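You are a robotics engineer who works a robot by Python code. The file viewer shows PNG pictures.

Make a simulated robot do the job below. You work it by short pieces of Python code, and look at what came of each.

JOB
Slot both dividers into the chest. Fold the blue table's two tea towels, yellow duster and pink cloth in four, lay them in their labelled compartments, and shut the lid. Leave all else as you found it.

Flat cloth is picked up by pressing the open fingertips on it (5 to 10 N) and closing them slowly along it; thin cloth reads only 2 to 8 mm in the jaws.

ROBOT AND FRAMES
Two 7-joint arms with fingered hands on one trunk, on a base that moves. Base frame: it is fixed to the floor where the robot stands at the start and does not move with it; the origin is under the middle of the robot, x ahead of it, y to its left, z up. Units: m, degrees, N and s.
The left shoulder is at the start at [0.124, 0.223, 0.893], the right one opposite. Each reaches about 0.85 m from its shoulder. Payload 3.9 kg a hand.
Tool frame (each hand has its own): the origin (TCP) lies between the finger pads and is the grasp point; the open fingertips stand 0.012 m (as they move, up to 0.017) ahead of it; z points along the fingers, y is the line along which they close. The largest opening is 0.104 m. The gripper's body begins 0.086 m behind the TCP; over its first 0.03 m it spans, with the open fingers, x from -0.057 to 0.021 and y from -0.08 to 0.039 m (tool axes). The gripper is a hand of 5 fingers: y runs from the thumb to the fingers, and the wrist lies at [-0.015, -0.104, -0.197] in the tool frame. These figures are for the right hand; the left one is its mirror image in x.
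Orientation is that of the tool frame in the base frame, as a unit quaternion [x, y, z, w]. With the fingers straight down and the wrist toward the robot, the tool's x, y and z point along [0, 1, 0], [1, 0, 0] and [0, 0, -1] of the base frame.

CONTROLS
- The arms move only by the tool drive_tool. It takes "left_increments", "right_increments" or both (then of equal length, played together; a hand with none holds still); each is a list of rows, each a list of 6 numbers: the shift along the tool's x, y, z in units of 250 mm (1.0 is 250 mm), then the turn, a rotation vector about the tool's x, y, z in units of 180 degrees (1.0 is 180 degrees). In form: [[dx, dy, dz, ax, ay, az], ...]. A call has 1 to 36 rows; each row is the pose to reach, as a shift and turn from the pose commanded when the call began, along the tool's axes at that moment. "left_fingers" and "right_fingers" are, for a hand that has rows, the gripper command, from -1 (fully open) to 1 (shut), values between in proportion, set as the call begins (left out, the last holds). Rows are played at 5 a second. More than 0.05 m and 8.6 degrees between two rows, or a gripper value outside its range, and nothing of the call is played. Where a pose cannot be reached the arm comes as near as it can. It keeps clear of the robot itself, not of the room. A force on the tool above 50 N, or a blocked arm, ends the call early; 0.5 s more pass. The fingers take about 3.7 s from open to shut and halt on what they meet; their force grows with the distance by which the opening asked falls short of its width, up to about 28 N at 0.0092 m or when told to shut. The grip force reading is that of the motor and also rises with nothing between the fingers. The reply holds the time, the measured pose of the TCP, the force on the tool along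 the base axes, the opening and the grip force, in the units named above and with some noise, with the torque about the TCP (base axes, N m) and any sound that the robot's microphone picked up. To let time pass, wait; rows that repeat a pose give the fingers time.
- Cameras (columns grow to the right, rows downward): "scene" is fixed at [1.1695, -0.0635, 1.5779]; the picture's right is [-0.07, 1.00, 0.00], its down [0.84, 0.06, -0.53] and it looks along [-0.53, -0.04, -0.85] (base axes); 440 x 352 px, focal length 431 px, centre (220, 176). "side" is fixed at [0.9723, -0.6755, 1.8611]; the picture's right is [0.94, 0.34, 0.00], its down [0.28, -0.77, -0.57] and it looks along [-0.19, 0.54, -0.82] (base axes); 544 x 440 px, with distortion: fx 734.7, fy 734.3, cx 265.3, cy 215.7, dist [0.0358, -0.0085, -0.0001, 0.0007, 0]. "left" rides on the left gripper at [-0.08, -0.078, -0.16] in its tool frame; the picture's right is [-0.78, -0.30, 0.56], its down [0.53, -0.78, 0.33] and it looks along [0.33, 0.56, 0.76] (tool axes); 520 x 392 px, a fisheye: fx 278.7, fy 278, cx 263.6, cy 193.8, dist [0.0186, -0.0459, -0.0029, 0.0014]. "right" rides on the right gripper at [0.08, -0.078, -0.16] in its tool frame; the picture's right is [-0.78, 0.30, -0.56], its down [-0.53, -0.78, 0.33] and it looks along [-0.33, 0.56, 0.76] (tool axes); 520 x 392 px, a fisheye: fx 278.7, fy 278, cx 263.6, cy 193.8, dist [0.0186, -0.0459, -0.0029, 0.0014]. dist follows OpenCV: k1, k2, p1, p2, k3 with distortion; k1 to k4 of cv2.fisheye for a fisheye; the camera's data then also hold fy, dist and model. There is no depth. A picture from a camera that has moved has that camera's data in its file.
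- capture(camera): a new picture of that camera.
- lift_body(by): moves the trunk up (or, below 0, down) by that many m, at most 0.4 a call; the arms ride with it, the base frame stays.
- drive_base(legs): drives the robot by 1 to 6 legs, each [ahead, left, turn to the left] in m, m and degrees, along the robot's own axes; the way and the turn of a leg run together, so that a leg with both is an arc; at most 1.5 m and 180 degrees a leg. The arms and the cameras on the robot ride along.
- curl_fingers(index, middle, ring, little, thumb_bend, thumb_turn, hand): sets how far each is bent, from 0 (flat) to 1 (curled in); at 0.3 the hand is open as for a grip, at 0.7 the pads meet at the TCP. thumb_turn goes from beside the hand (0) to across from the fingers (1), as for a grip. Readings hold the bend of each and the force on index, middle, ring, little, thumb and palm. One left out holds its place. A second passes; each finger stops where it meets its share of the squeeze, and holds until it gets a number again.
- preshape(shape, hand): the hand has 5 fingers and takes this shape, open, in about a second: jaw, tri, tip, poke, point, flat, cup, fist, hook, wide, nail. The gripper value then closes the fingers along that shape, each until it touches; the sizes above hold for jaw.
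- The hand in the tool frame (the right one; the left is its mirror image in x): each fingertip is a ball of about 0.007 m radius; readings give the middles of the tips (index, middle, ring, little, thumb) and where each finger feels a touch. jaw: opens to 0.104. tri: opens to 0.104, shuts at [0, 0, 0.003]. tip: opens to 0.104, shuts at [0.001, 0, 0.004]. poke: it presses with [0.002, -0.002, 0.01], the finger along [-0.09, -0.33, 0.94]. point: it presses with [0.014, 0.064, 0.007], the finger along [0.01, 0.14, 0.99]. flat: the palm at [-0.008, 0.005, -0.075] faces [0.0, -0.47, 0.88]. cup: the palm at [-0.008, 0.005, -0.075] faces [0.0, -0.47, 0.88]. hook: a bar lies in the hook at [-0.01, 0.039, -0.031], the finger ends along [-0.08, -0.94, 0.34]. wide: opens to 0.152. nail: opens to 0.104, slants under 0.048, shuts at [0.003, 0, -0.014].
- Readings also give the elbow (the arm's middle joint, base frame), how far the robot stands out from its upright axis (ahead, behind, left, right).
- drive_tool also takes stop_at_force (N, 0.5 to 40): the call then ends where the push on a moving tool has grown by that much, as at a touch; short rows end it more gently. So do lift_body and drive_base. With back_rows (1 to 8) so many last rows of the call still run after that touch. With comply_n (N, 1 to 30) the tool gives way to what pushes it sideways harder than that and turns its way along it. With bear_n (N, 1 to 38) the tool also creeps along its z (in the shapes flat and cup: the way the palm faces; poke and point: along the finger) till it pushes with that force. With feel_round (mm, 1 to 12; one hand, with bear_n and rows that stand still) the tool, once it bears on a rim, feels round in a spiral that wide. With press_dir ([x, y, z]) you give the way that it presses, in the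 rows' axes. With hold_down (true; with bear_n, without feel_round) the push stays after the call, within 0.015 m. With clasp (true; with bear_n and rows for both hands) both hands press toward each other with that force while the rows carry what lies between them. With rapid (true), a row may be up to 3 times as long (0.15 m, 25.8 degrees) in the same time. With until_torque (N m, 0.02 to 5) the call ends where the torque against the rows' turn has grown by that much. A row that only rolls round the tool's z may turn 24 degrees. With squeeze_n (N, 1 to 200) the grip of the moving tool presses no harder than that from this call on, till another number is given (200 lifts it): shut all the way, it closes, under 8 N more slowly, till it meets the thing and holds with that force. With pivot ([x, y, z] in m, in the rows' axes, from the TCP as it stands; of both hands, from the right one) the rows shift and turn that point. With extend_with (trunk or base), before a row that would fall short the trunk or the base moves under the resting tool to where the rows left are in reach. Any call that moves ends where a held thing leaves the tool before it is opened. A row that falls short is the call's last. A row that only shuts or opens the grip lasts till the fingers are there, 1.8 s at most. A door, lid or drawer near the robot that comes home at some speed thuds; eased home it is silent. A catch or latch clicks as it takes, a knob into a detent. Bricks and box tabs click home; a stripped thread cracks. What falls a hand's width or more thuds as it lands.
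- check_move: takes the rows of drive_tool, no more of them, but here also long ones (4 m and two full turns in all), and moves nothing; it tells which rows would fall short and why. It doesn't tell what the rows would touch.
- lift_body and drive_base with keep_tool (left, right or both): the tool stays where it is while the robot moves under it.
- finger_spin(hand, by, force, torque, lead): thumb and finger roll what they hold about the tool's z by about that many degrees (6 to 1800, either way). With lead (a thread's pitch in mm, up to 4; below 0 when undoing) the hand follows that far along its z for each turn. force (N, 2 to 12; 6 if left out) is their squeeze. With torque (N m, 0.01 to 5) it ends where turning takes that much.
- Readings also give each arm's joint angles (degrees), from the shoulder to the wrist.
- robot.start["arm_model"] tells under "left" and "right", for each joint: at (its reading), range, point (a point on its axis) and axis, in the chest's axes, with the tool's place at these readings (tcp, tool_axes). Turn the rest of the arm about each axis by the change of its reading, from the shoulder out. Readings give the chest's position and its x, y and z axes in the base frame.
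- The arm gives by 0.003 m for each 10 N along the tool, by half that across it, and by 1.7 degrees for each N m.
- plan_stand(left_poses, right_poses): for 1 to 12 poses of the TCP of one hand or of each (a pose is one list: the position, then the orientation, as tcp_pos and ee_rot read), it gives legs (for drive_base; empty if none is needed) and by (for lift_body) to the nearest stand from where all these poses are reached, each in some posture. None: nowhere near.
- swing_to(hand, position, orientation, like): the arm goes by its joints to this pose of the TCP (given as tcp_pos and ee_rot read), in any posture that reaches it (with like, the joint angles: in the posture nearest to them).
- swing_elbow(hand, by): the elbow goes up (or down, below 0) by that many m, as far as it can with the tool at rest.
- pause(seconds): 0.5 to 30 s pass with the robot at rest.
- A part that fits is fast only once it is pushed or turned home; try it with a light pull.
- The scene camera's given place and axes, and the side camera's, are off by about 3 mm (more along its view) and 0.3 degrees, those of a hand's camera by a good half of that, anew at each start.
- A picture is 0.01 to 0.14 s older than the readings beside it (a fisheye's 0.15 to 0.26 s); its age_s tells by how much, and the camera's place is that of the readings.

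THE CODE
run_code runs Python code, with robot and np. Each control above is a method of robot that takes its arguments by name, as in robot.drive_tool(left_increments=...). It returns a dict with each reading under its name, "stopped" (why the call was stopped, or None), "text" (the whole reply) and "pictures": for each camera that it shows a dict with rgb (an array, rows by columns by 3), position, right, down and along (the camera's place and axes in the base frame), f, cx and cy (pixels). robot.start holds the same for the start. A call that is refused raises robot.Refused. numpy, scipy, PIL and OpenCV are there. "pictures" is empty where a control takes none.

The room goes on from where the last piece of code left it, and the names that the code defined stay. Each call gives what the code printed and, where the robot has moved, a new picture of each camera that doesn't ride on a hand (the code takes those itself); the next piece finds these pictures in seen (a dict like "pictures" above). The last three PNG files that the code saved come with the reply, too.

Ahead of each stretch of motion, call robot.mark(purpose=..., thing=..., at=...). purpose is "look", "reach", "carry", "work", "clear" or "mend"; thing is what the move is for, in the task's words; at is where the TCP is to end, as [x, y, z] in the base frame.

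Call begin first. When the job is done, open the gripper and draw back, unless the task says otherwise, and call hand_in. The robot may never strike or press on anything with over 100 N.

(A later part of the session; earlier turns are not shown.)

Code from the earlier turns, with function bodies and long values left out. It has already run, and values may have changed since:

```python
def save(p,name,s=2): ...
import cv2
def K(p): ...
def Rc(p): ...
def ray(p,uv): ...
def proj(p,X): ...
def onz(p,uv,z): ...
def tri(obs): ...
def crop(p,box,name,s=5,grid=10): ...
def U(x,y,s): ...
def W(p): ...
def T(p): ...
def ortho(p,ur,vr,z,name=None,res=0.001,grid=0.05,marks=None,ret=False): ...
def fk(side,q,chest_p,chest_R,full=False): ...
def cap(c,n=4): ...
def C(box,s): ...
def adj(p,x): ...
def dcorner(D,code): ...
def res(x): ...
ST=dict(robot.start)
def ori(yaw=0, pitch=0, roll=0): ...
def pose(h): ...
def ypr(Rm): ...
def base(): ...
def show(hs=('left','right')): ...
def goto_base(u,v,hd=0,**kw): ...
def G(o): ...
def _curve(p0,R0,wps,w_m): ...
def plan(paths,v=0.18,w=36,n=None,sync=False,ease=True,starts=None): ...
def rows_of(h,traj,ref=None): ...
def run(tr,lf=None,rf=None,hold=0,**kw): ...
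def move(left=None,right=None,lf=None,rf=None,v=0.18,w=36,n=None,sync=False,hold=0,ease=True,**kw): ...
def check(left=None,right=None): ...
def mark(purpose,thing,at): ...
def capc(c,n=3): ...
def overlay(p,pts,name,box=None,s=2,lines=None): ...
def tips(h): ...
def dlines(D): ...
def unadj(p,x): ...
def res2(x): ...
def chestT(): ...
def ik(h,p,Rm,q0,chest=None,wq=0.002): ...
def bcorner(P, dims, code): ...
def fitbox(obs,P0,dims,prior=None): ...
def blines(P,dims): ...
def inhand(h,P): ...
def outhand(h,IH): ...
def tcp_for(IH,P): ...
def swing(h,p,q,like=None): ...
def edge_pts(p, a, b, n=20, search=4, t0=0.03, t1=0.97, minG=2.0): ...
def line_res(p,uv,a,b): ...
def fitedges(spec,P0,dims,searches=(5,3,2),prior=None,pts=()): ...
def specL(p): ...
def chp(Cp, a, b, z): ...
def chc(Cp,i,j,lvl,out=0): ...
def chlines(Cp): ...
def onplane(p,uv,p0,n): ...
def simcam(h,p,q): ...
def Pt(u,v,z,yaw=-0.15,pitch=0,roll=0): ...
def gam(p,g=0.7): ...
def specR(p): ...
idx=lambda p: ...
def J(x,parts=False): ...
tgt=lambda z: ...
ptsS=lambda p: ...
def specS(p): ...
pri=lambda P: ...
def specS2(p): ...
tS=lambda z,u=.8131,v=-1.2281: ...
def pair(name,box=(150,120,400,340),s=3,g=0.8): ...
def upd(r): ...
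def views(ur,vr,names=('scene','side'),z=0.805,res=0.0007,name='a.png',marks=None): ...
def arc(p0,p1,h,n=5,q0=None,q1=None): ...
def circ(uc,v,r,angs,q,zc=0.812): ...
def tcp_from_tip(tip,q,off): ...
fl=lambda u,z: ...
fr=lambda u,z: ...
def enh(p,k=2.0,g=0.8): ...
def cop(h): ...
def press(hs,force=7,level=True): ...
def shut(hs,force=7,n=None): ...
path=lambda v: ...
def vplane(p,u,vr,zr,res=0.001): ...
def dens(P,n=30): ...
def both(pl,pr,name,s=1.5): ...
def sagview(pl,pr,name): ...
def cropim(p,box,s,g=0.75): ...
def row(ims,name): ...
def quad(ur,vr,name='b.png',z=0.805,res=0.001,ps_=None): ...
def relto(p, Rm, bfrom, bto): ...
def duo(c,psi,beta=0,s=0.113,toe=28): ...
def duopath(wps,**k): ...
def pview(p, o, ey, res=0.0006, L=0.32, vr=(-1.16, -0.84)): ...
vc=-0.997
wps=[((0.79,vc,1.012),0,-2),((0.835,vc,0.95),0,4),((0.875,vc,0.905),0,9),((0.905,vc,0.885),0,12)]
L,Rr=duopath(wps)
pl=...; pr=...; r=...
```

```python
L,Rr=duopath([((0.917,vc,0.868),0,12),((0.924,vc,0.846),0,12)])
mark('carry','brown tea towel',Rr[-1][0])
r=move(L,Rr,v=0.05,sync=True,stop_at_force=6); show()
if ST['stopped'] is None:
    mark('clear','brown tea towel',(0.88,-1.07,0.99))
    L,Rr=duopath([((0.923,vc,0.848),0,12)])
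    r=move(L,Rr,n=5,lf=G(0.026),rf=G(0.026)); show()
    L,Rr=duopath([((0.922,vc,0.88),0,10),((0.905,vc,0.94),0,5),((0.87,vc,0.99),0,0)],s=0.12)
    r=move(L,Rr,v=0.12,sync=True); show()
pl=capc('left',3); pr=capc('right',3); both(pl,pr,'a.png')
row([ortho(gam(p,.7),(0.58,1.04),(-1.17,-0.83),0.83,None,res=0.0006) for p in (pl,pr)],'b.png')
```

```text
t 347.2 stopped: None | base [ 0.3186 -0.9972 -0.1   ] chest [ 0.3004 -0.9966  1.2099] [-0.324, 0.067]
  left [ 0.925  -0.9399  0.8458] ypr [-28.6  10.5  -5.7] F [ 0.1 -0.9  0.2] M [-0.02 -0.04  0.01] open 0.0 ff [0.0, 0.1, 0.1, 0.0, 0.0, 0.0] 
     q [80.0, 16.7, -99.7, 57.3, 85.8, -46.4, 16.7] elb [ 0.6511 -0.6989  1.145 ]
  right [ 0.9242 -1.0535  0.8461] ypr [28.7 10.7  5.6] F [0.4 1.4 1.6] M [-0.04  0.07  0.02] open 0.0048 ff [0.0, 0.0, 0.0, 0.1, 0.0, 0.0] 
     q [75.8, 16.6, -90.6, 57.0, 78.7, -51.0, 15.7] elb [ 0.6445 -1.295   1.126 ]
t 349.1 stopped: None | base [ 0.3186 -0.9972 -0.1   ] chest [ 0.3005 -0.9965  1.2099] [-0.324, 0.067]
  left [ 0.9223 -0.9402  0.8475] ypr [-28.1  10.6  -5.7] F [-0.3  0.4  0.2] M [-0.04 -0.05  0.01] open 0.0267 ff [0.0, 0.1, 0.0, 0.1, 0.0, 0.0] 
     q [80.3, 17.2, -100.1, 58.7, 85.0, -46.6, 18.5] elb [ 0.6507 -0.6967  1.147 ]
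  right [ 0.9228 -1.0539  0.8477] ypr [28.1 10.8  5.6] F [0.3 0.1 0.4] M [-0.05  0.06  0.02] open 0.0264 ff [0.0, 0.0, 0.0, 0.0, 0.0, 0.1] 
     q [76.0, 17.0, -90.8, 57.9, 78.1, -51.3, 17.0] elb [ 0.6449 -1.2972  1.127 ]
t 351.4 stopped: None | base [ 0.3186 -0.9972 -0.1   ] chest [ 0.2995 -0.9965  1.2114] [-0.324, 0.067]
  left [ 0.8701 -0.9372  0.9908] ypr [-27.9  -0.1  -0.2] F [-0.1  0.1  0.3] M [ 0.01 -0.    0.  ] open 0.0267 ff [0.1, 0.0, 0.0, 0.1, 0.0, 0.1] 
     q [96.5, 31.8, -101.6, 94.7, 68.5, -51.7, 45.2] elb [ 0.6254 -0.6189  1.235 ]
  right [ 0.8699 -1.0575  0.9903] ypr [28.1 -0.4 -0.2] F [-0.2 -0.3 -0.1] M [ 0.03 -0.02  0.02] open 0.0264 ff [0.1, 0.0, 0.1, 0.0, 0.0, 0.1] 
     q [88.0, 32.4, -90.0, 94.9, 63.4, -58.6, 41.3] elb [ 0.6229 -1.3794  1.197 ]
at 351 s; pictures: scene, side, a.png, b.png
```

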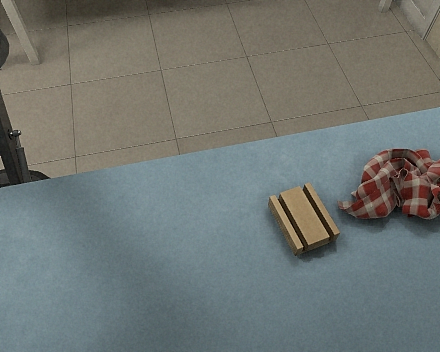

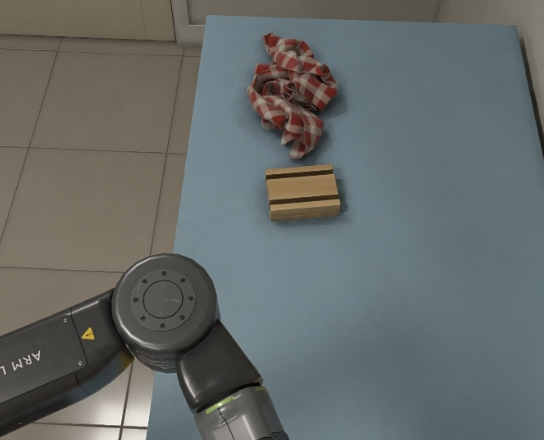

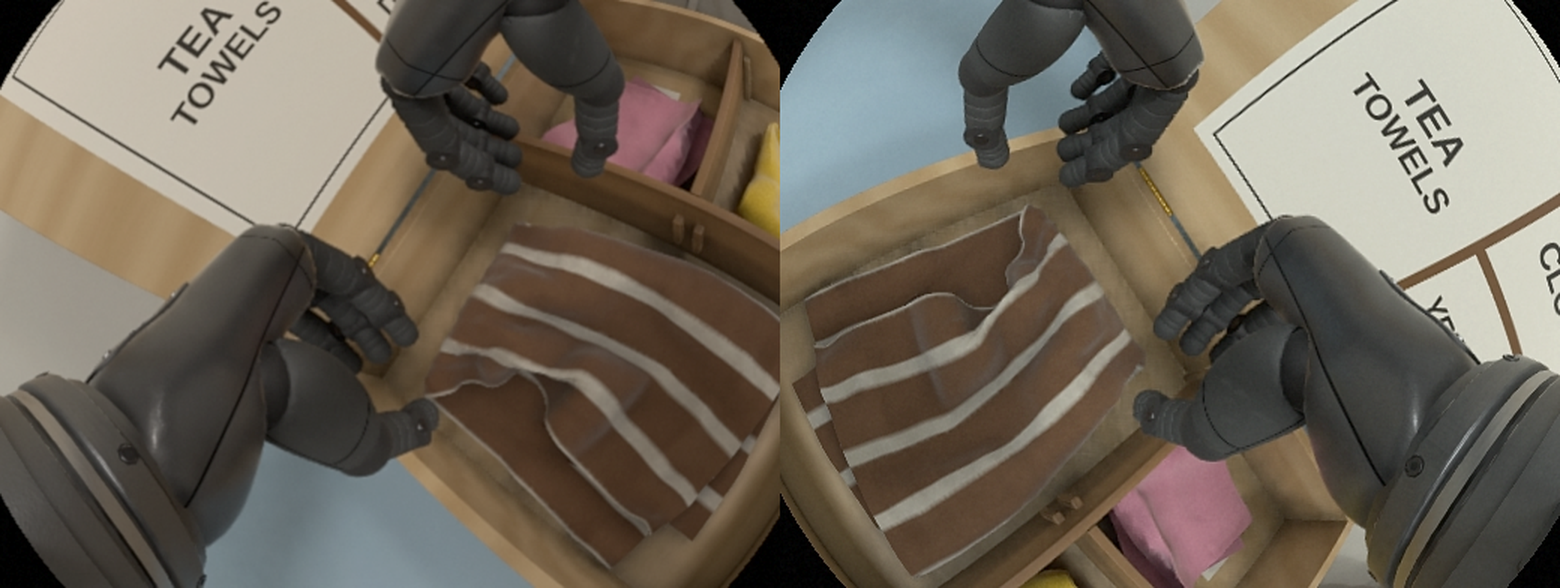

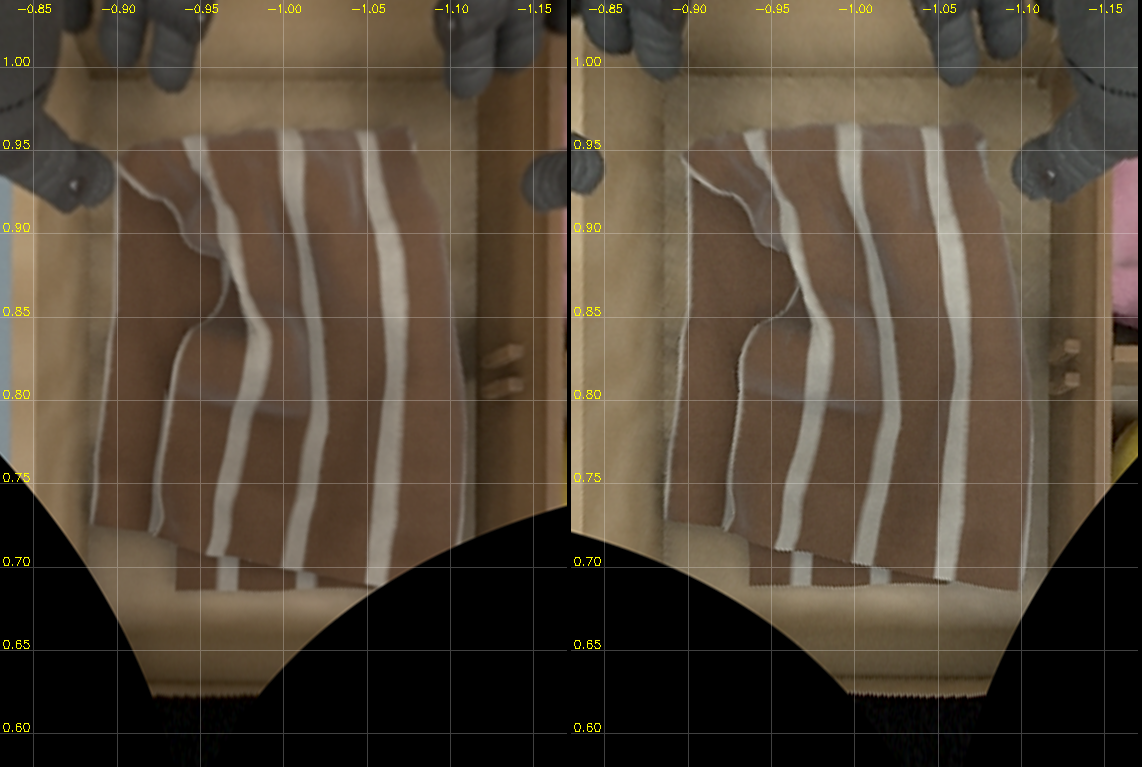

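```python
for nm,a_,b_ in [('bottom',(613,568),(803-780,300)),('top',(652,532),(815-780,346)),('inner',(692,541),(793-780,385)),('bump1',(540,375),(990-780,308)),('bump2',(545,425),(935-780,293))]:
    X,e=tri([(pl,U(*a_,1.5)),(pr,U(*b_,1.5))]); print(nm,T(X),e)
row([ortho(gam(p,.7),(0.64,0.80),(-1.05,-0.86),0.815,None,res=0.0003,grid=0.02) for p in (pl,pr)],'b.png')
```

```text
bottom [ 0.7263 -0.8876  0.8348] [array([-0.9, -1.1]), array([-1.3,  0.4])]
top [ 0.7222 -0.9259  0.8409] [array([-1. , -1.1]), array([-1.3,  0.4])]
inner [ 0.6838 -0.9336  0.8145] [array([-1. , -1.3]), array([-1.5,  0.4])]
bump1 [ 0.857  -0.9709  0.8593] [array([0.3, 0.3]), array([ 0.4, -0.2])]
bump2 [ 0.8259 -0.9458  0.8745] [array([3. , 1.9]), array([ 2.9, -1.9])]
at 351 s; pictures: b.png
```

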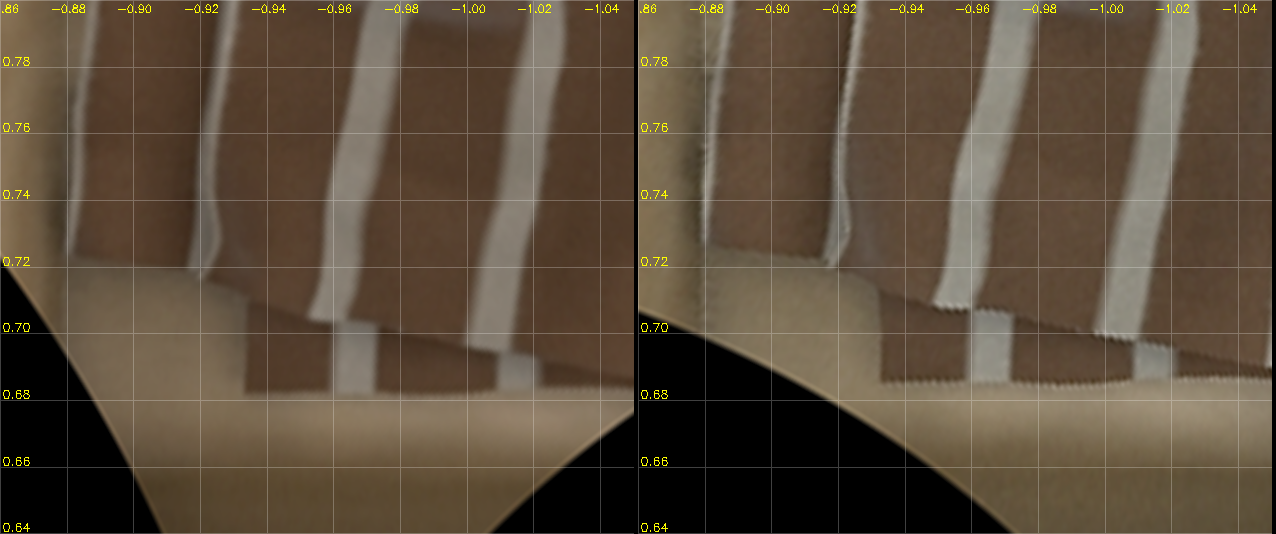

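```python
g=np.array([0.688,-0.951,0.832]); q=ori(0,14)
L=[((0.83,-0.83,1.0),ori(-15,0)),((0.78,-0.72,1.0),ori(0,0)),((0.77,-0.68,1.0),ori(0,0))]
Rr=[((0.80,-1.02,0.975),ori(22,4)),((0.715,-0.965,0.915),ori(6,12)),(g,q)]
r=check(L,Rr)
if 'every row' in r['text']:
    mark('reach','brown tea towel',g)
    r=move(L,Rr,v=0.14,sync=True,rf=G(0.004),lf=G(0.035)); show(); print(tips('right'))
    pr=capc('right',3); row([cropim(pr,(100,100,400,392),3,.7)],'a.png')
```

```text
every row is in reach
left fingertips at the last pose, as now bent (base frame): [[0.957, -0.425, 0.996], [0.952, -0.409, 0.996], [0.947, -0.392, 1.0], [0.946, -0.377, 1.013], [0.916, -0.431, 0.997]]
right fingertips at the last pose, as now bent (base frame): [[0.951, -0.697, 0.823], [0.956, -0.714, 0.823], [0.963, -0.729, 0.827], [0.971, -0.741, 0.838], [0.915, -0.715, 0.834]]
t 355.4 stopped: None | base [ 0.3186 -0.9972 -0.1   ] chest [ 0.2984 -0.9944  1.2097] [-0.324, 0.067]
  left [ 0.771  -0.68    1.0008] ypr [-0.3 -0.1  0.2] F [ 0.1 -0.1  0.4] M [0.03 0.03 0.01] open 0.0348 ff [0.0, 0.0, 0.0, 0.0, 0.0, 0.0] 
     q [102.2, 74.7, -104.7, 121.3, 60.5, -61.2, 55.0] elb [ 0.4431 -0.4628  1.225 ]
  right [ 0.687  -0.9504  0.8312] ypr [ 0.  14.3 -0.2] F [0.5 0.2 0.7] M [-0.06  0.1   0.01] open 0.003 ff [0.1, 0.0, 0.0, 0.1, 0.0, 0.0] 
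     q [73.2, 11.1, -101.2, 103.5, 46.5, -83.4, 99.0] elb [ 0.6447 -1.2637  1.106 ]
[[ 0.6948 -0.9448  0.8253]
 [ 0.6941 -0.9621  0.8249]
 [ 0.6968 -0.9779  0.8285]
 [ 0.701  -0.992   0.8399]
 [ 0.677  -0.951   0.8312]]
at 355 s; pictures: scene, side, a.png
```

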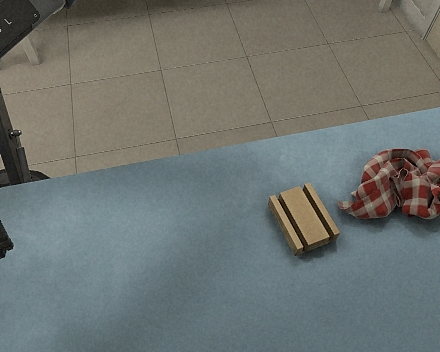

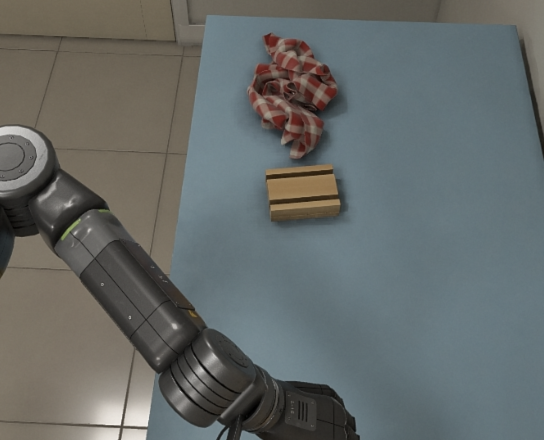

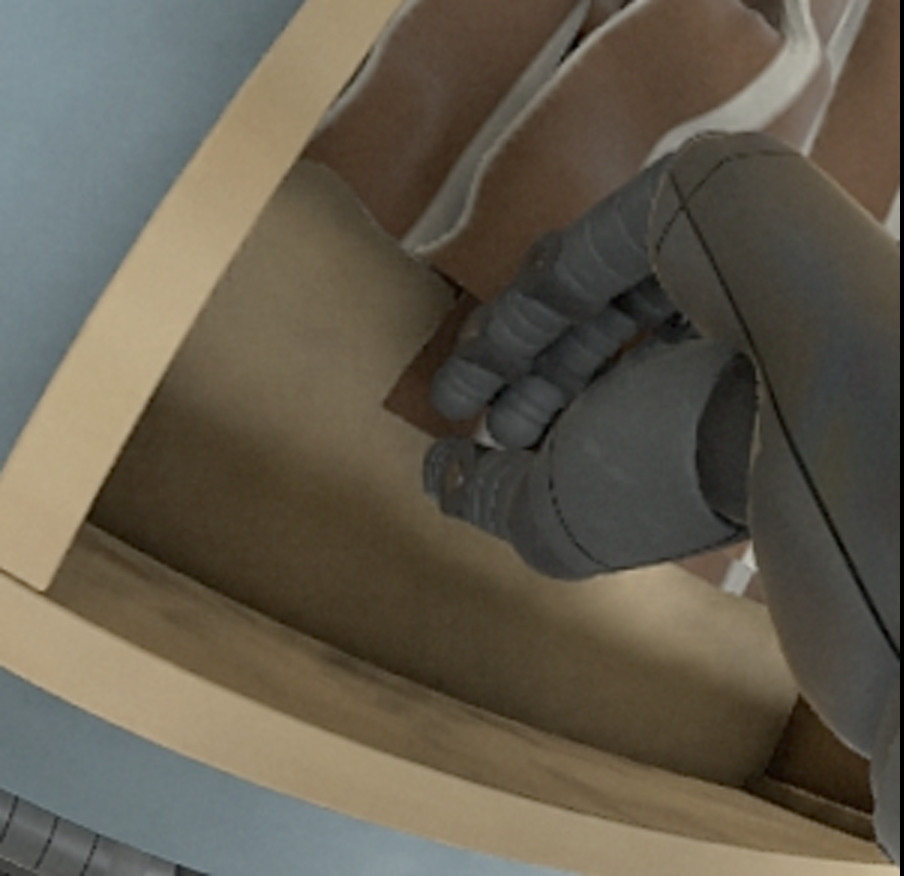

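```python
p0,q0=pose('right')
mark('work','brown tea towel',(0.696,-0.921,0.826))
r=upd(robot.drive_tool(right_increments=[[0]*6]*3,bear_n=3)); show(['right'])
p0,q0=pose('right')
d=np.array([0.008,0.029,0]); dl=q.T@d/0.25
r=upd(robot.drive_tool(right_increments=[[*(dl*t),0,0,0] for t in np.linspace(0,1,7)[1:]],bear_n=3)); show(['right'])
pr=capc('right',3); row([cropim(pr,(60,40,400,392),3,.7)],'a.png')
```

```text
t 356.3 stopped: None | base [ 0.3186 -0.9972 -0.1   ] chest [ 0.2983 -0.9944  1.2097] [-0.324, 0.067]
  right [ 0.6857 -0.9509  0.8292] ypr [ 0.  14.3 -0.2] F [0.7 0.4 0.5] M [-0.08  0.13  0.  ] open 0.003 ff [0.1, 0.0, 0.0, 0.1, 0.0, 0.0] 
     q [72.9, 11.1, -101.4, 103.6, 46.2, -83.4, 99.1] elb [ 0.6444 -1.2647  1.105 ]
t 358.0 stopped: None | base [ 0.3186 -0.9972 -0.1   ] chest [ 0.298  -0.9944  1.2098] [-0.324, 0.067]
  right [ 0.693  -0.9218  0.826 ] ypr [ 0.  14.2 -0.1] F [ 0.3 -0.9  3.6] M [-0.03  0.06  0.01] open 0.0036 ff [0.1, 0.1, 0.1, 0.0, 0.0, 0.0] 
     q [72.1, 6.1, -100.5, 97.6, 46.5, -83.3, 97.9] elb [ 0.6459 -1.2358  1.1   ]
at 358 s; pictures: scene, side, a.png
```

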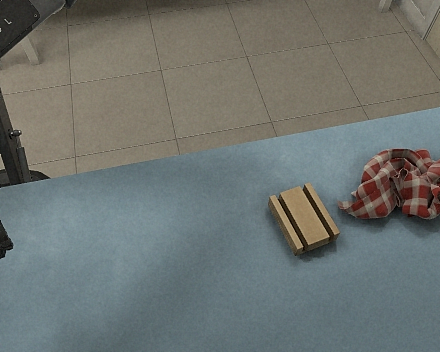

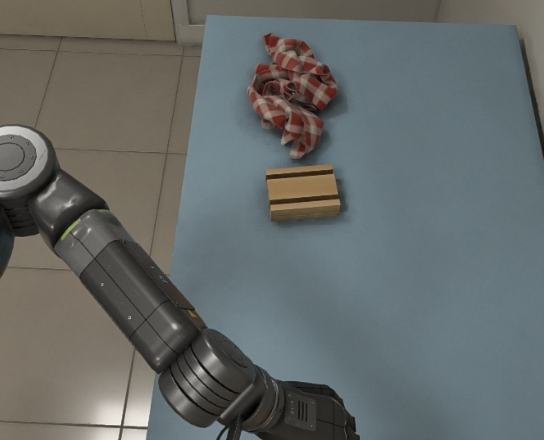

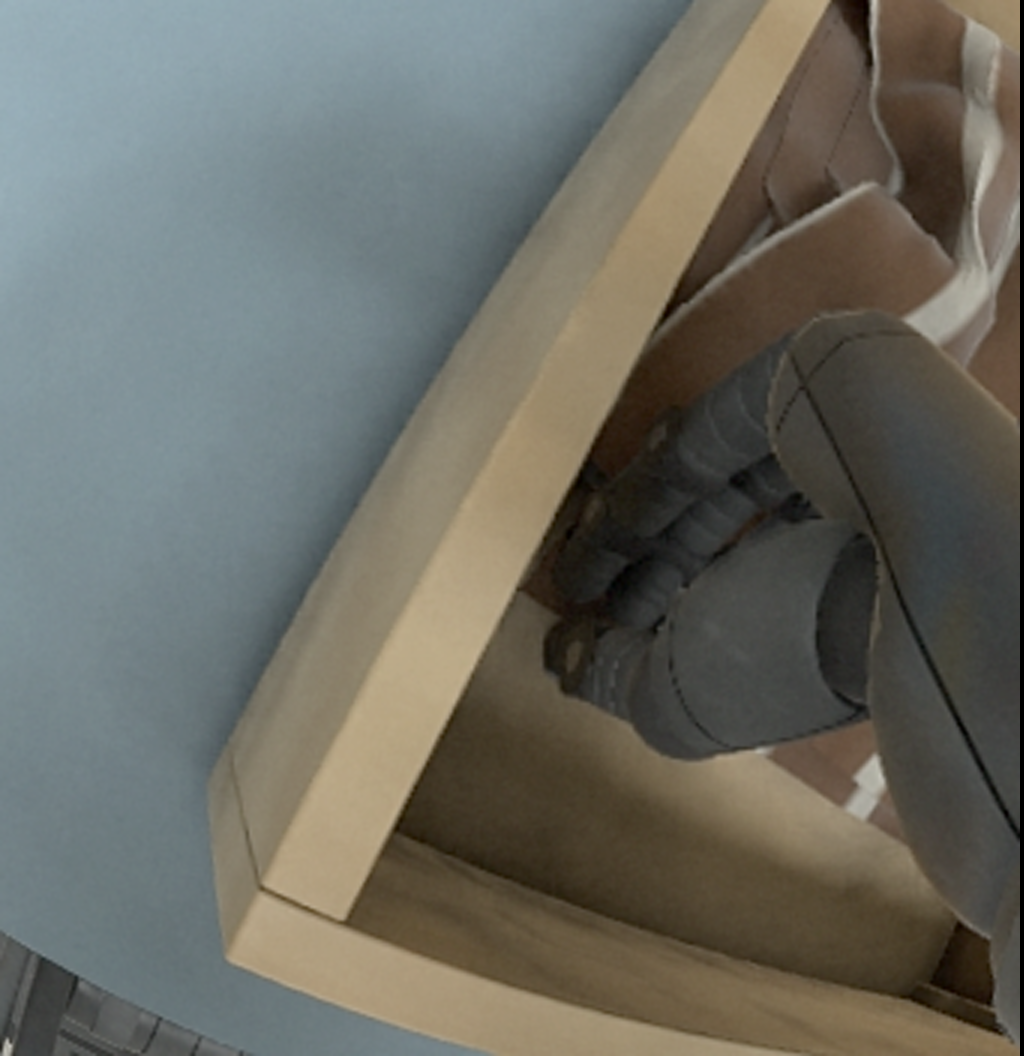

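```python
mark('clear','brown tea towel',(0.80,-1.09,1.0))
r=move(right=[((0.697,-0.926,0.86),ori(0,12)),((0.73,-0.98,0.95),ori(0,6)),((0.80,-1.09,1.0),ori(0,0))],v=0.15,rf=G(0.004)); show(['right'])
pl=capc('left',3); pr=capc('right',3); both(pl,pr,'a.png')
row([ortho(gam(p,.7),(0.58,1.04),(-1.17,-0.83),0.83,None,res=0.0006) for p in (pl,pr)],'b.png')
```

```text
t 360.8 stopped: None | base [ 0.3186 -0.9972 -0.1   ] chest [ 0.2982 -0.9956  1.2102] [-0.324, 0.067]
  right [ 0.8004 -1.091   0.999 ] ypr [0.1 0.1 0.2] F [-0.5 -0.   0.1] M [-0.01 -0.05  0.  ] open 0.0033 ff [0.1, 0.1, 0.1, 0.1, 0.0, 0.0] 
     q [89.0, 36.4, -90.0, 114.3, 51.7, -82.1, 80.4] elb [ 0.6117 -1.399   1.2001]
at 361 s; pictures: scene, side, a.png, b.png
```

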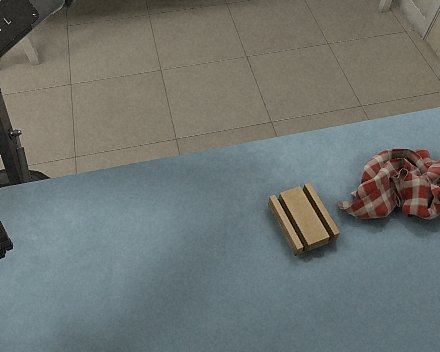

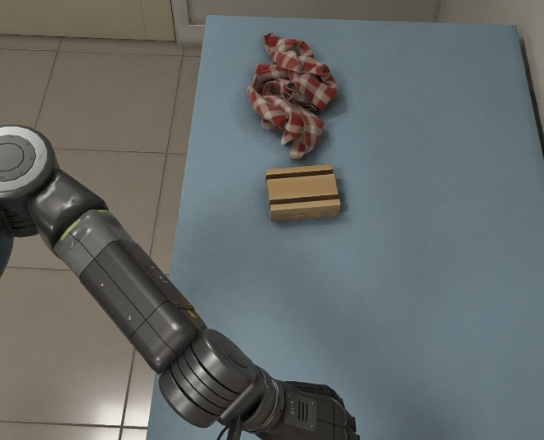

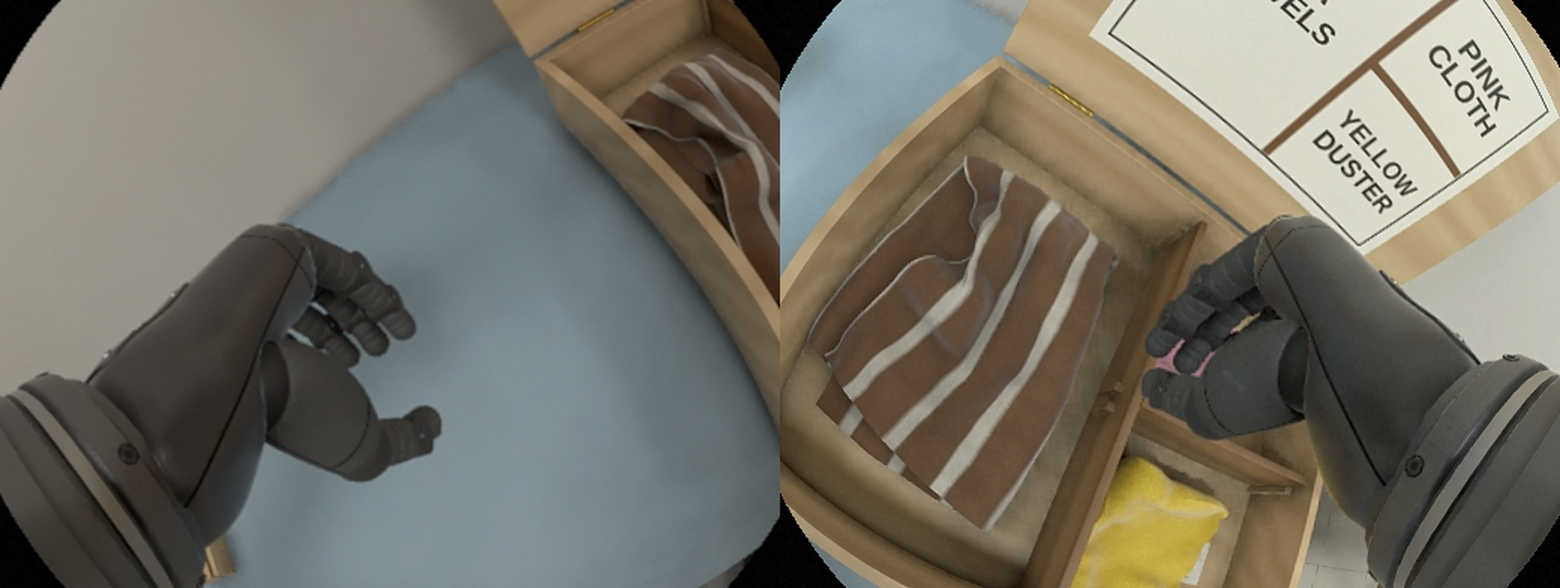

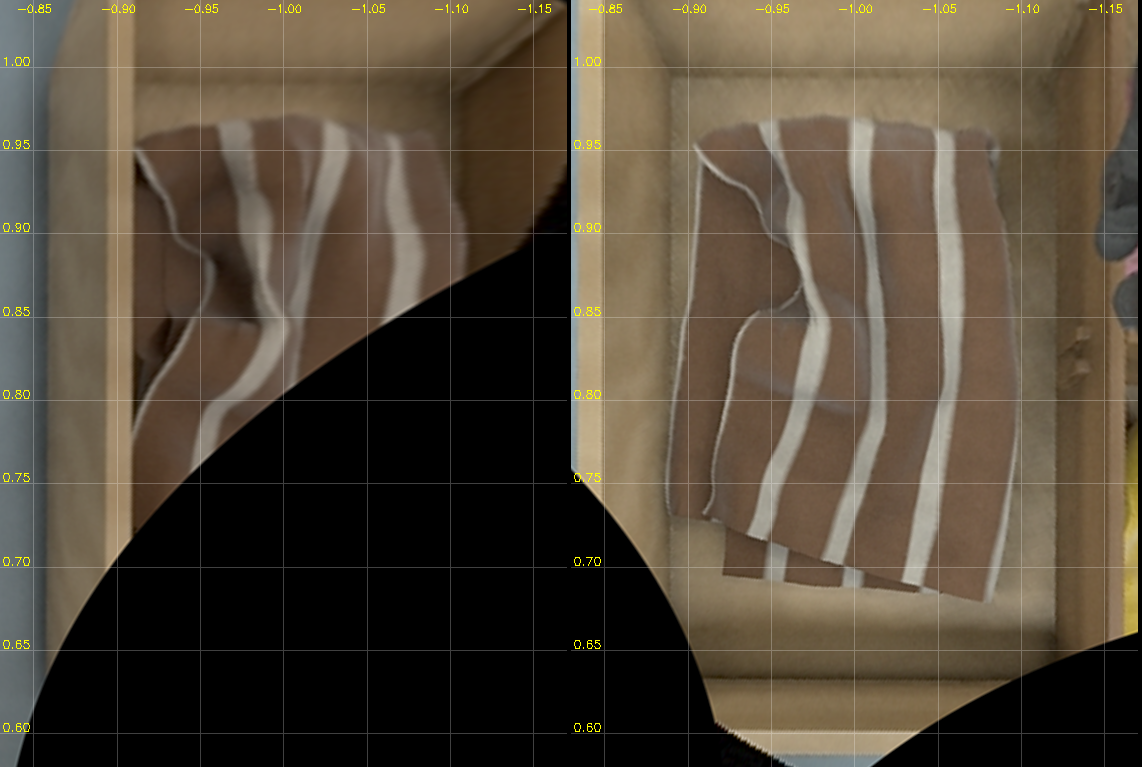

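```python
ps=capc('side',6); pc=capc('scene',6)
crop(gam(ps,.8),(235,20,350,170),'a.png',7)
crop(gam(pc,.8),(330,135,440,235),'b.png',9)
```

```text
at 361 s; pictures: a.png, b.png
```

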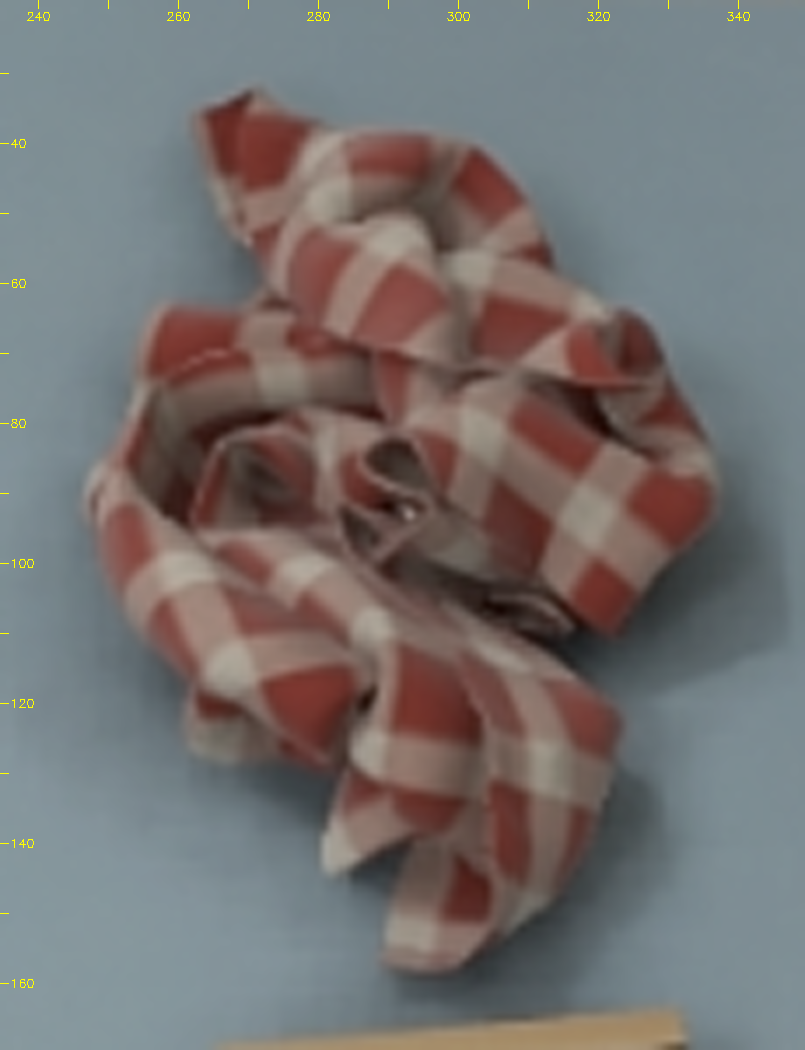

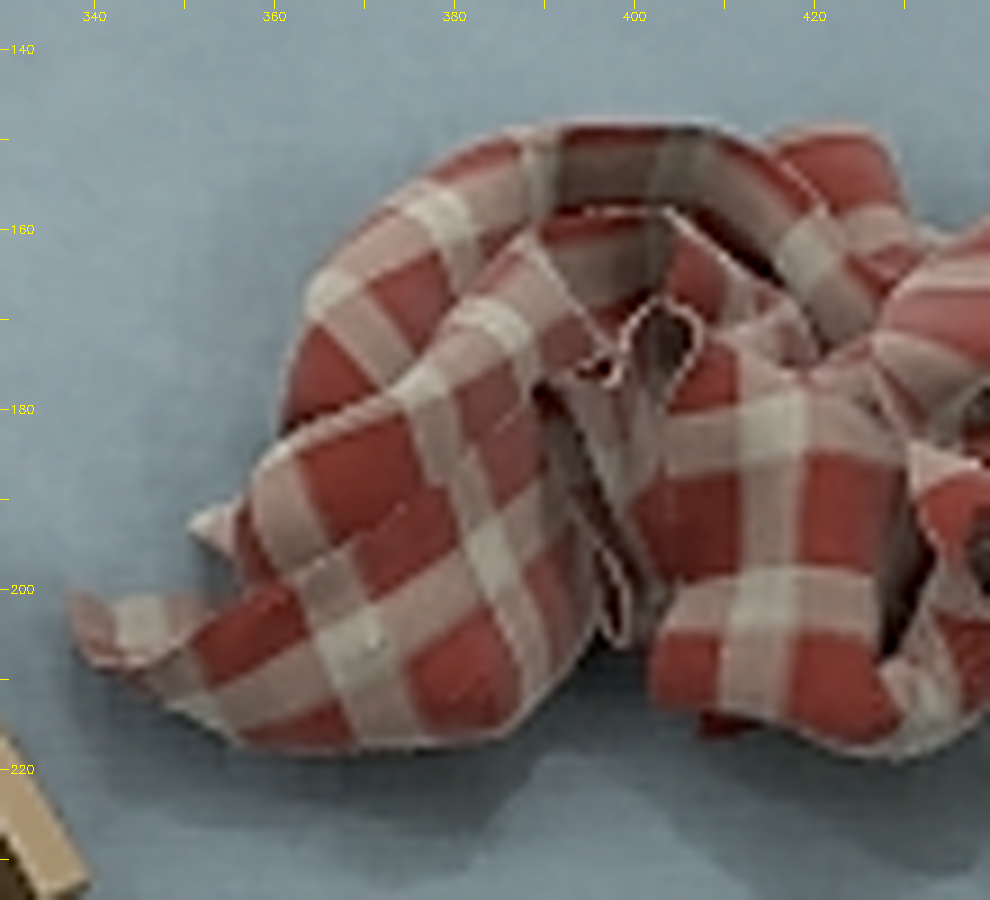

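```python
mark('reach','red tea towel',(0.68,-0.05,1.0))
r=goto_base(0.20,0.045,0); show()
pl=capc('left',4); pr=capc('right',4); both(pl,pr,'a.png')
```

```text
t 367.1 stopped: None | base [ 0.2066  0.0327 -0.2   ] chest [0.1825 0.0313 1.2102] [-0.325, 0.067]
  left [0.6561 0.3455 1.0001] ypr [-0.4 -0.1  0.2] F [ 0.  -0.2  0.3] M [0.04 0.03 0.02] open 0.0348 ff [0.1, 0.0, 0.1, 0.0, 0.0, 0.0] 
     q [102.0, 74.7, -104.8, 121.2, 60.4, -60.9, 55.0] elb [0.3279 0.5627 1.225 ]
  right [ 0.6843 -0.0647  0.9988] ypr [-0.2  0.1  0.1] F [-0.3 -0.2  0.1] M [ 0.01 -0.02  0.02] open 0.0033 ff [0.1, 0.2, 0.0, 0.0, 0.0, 0.0] 
     q [89.0, 36.3, -90.0, 114.3, 51.6, -82.2, 80.6] elb [ 0.4955 -0.3732  1.2   ]
at 367 s; pictures: scene, side, a.png
```

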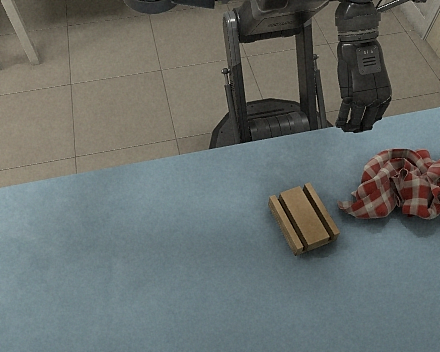

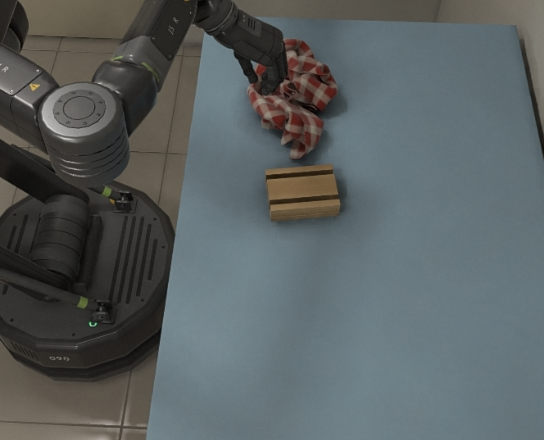

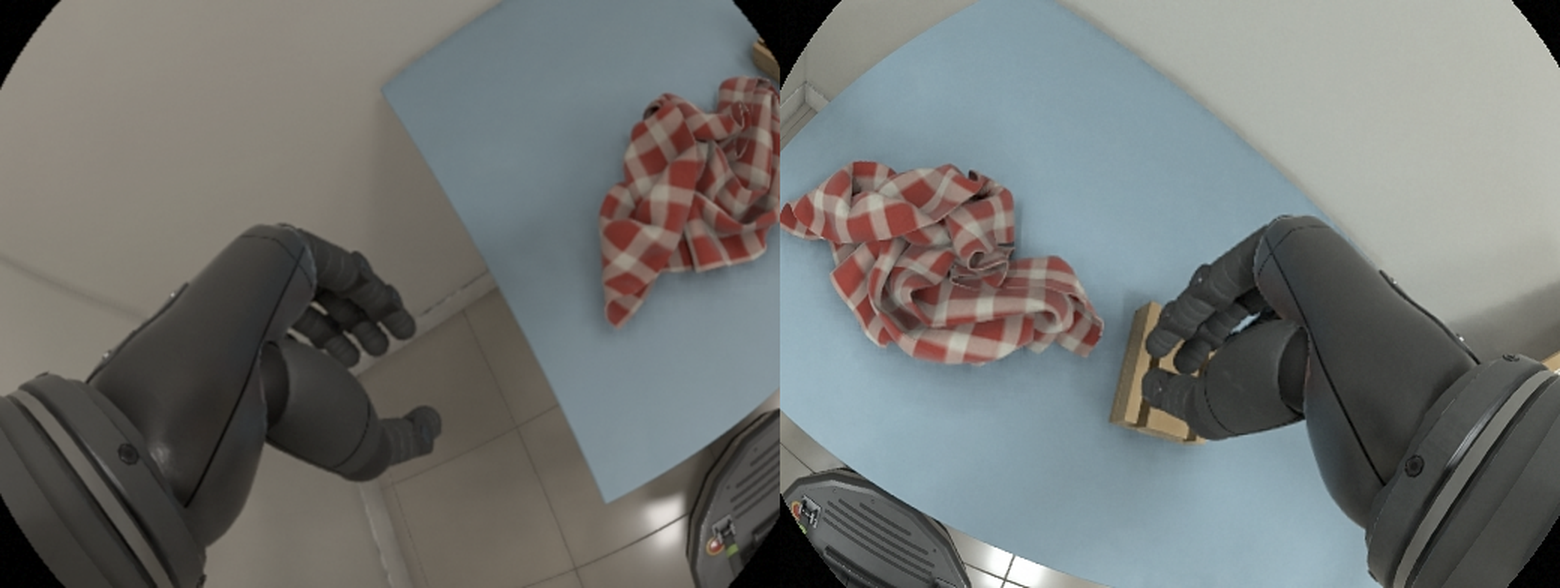

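```python
pl=capc('left',8); pr=capc('right',8)
crop(gam(pl,.85),(385,40,520,230),'a.png',6)
crop(gam(pr,.85),(0,95,230,255),'b.png',7)
row([ortho(gam(p,.85),(0.60,0.86),(-0.10,0.32),0.82,None,res=0.0005) for p in (pl,pr)],'c.png')
```

```text
at 367 s; pictures: a.png, b.png, c.png
```

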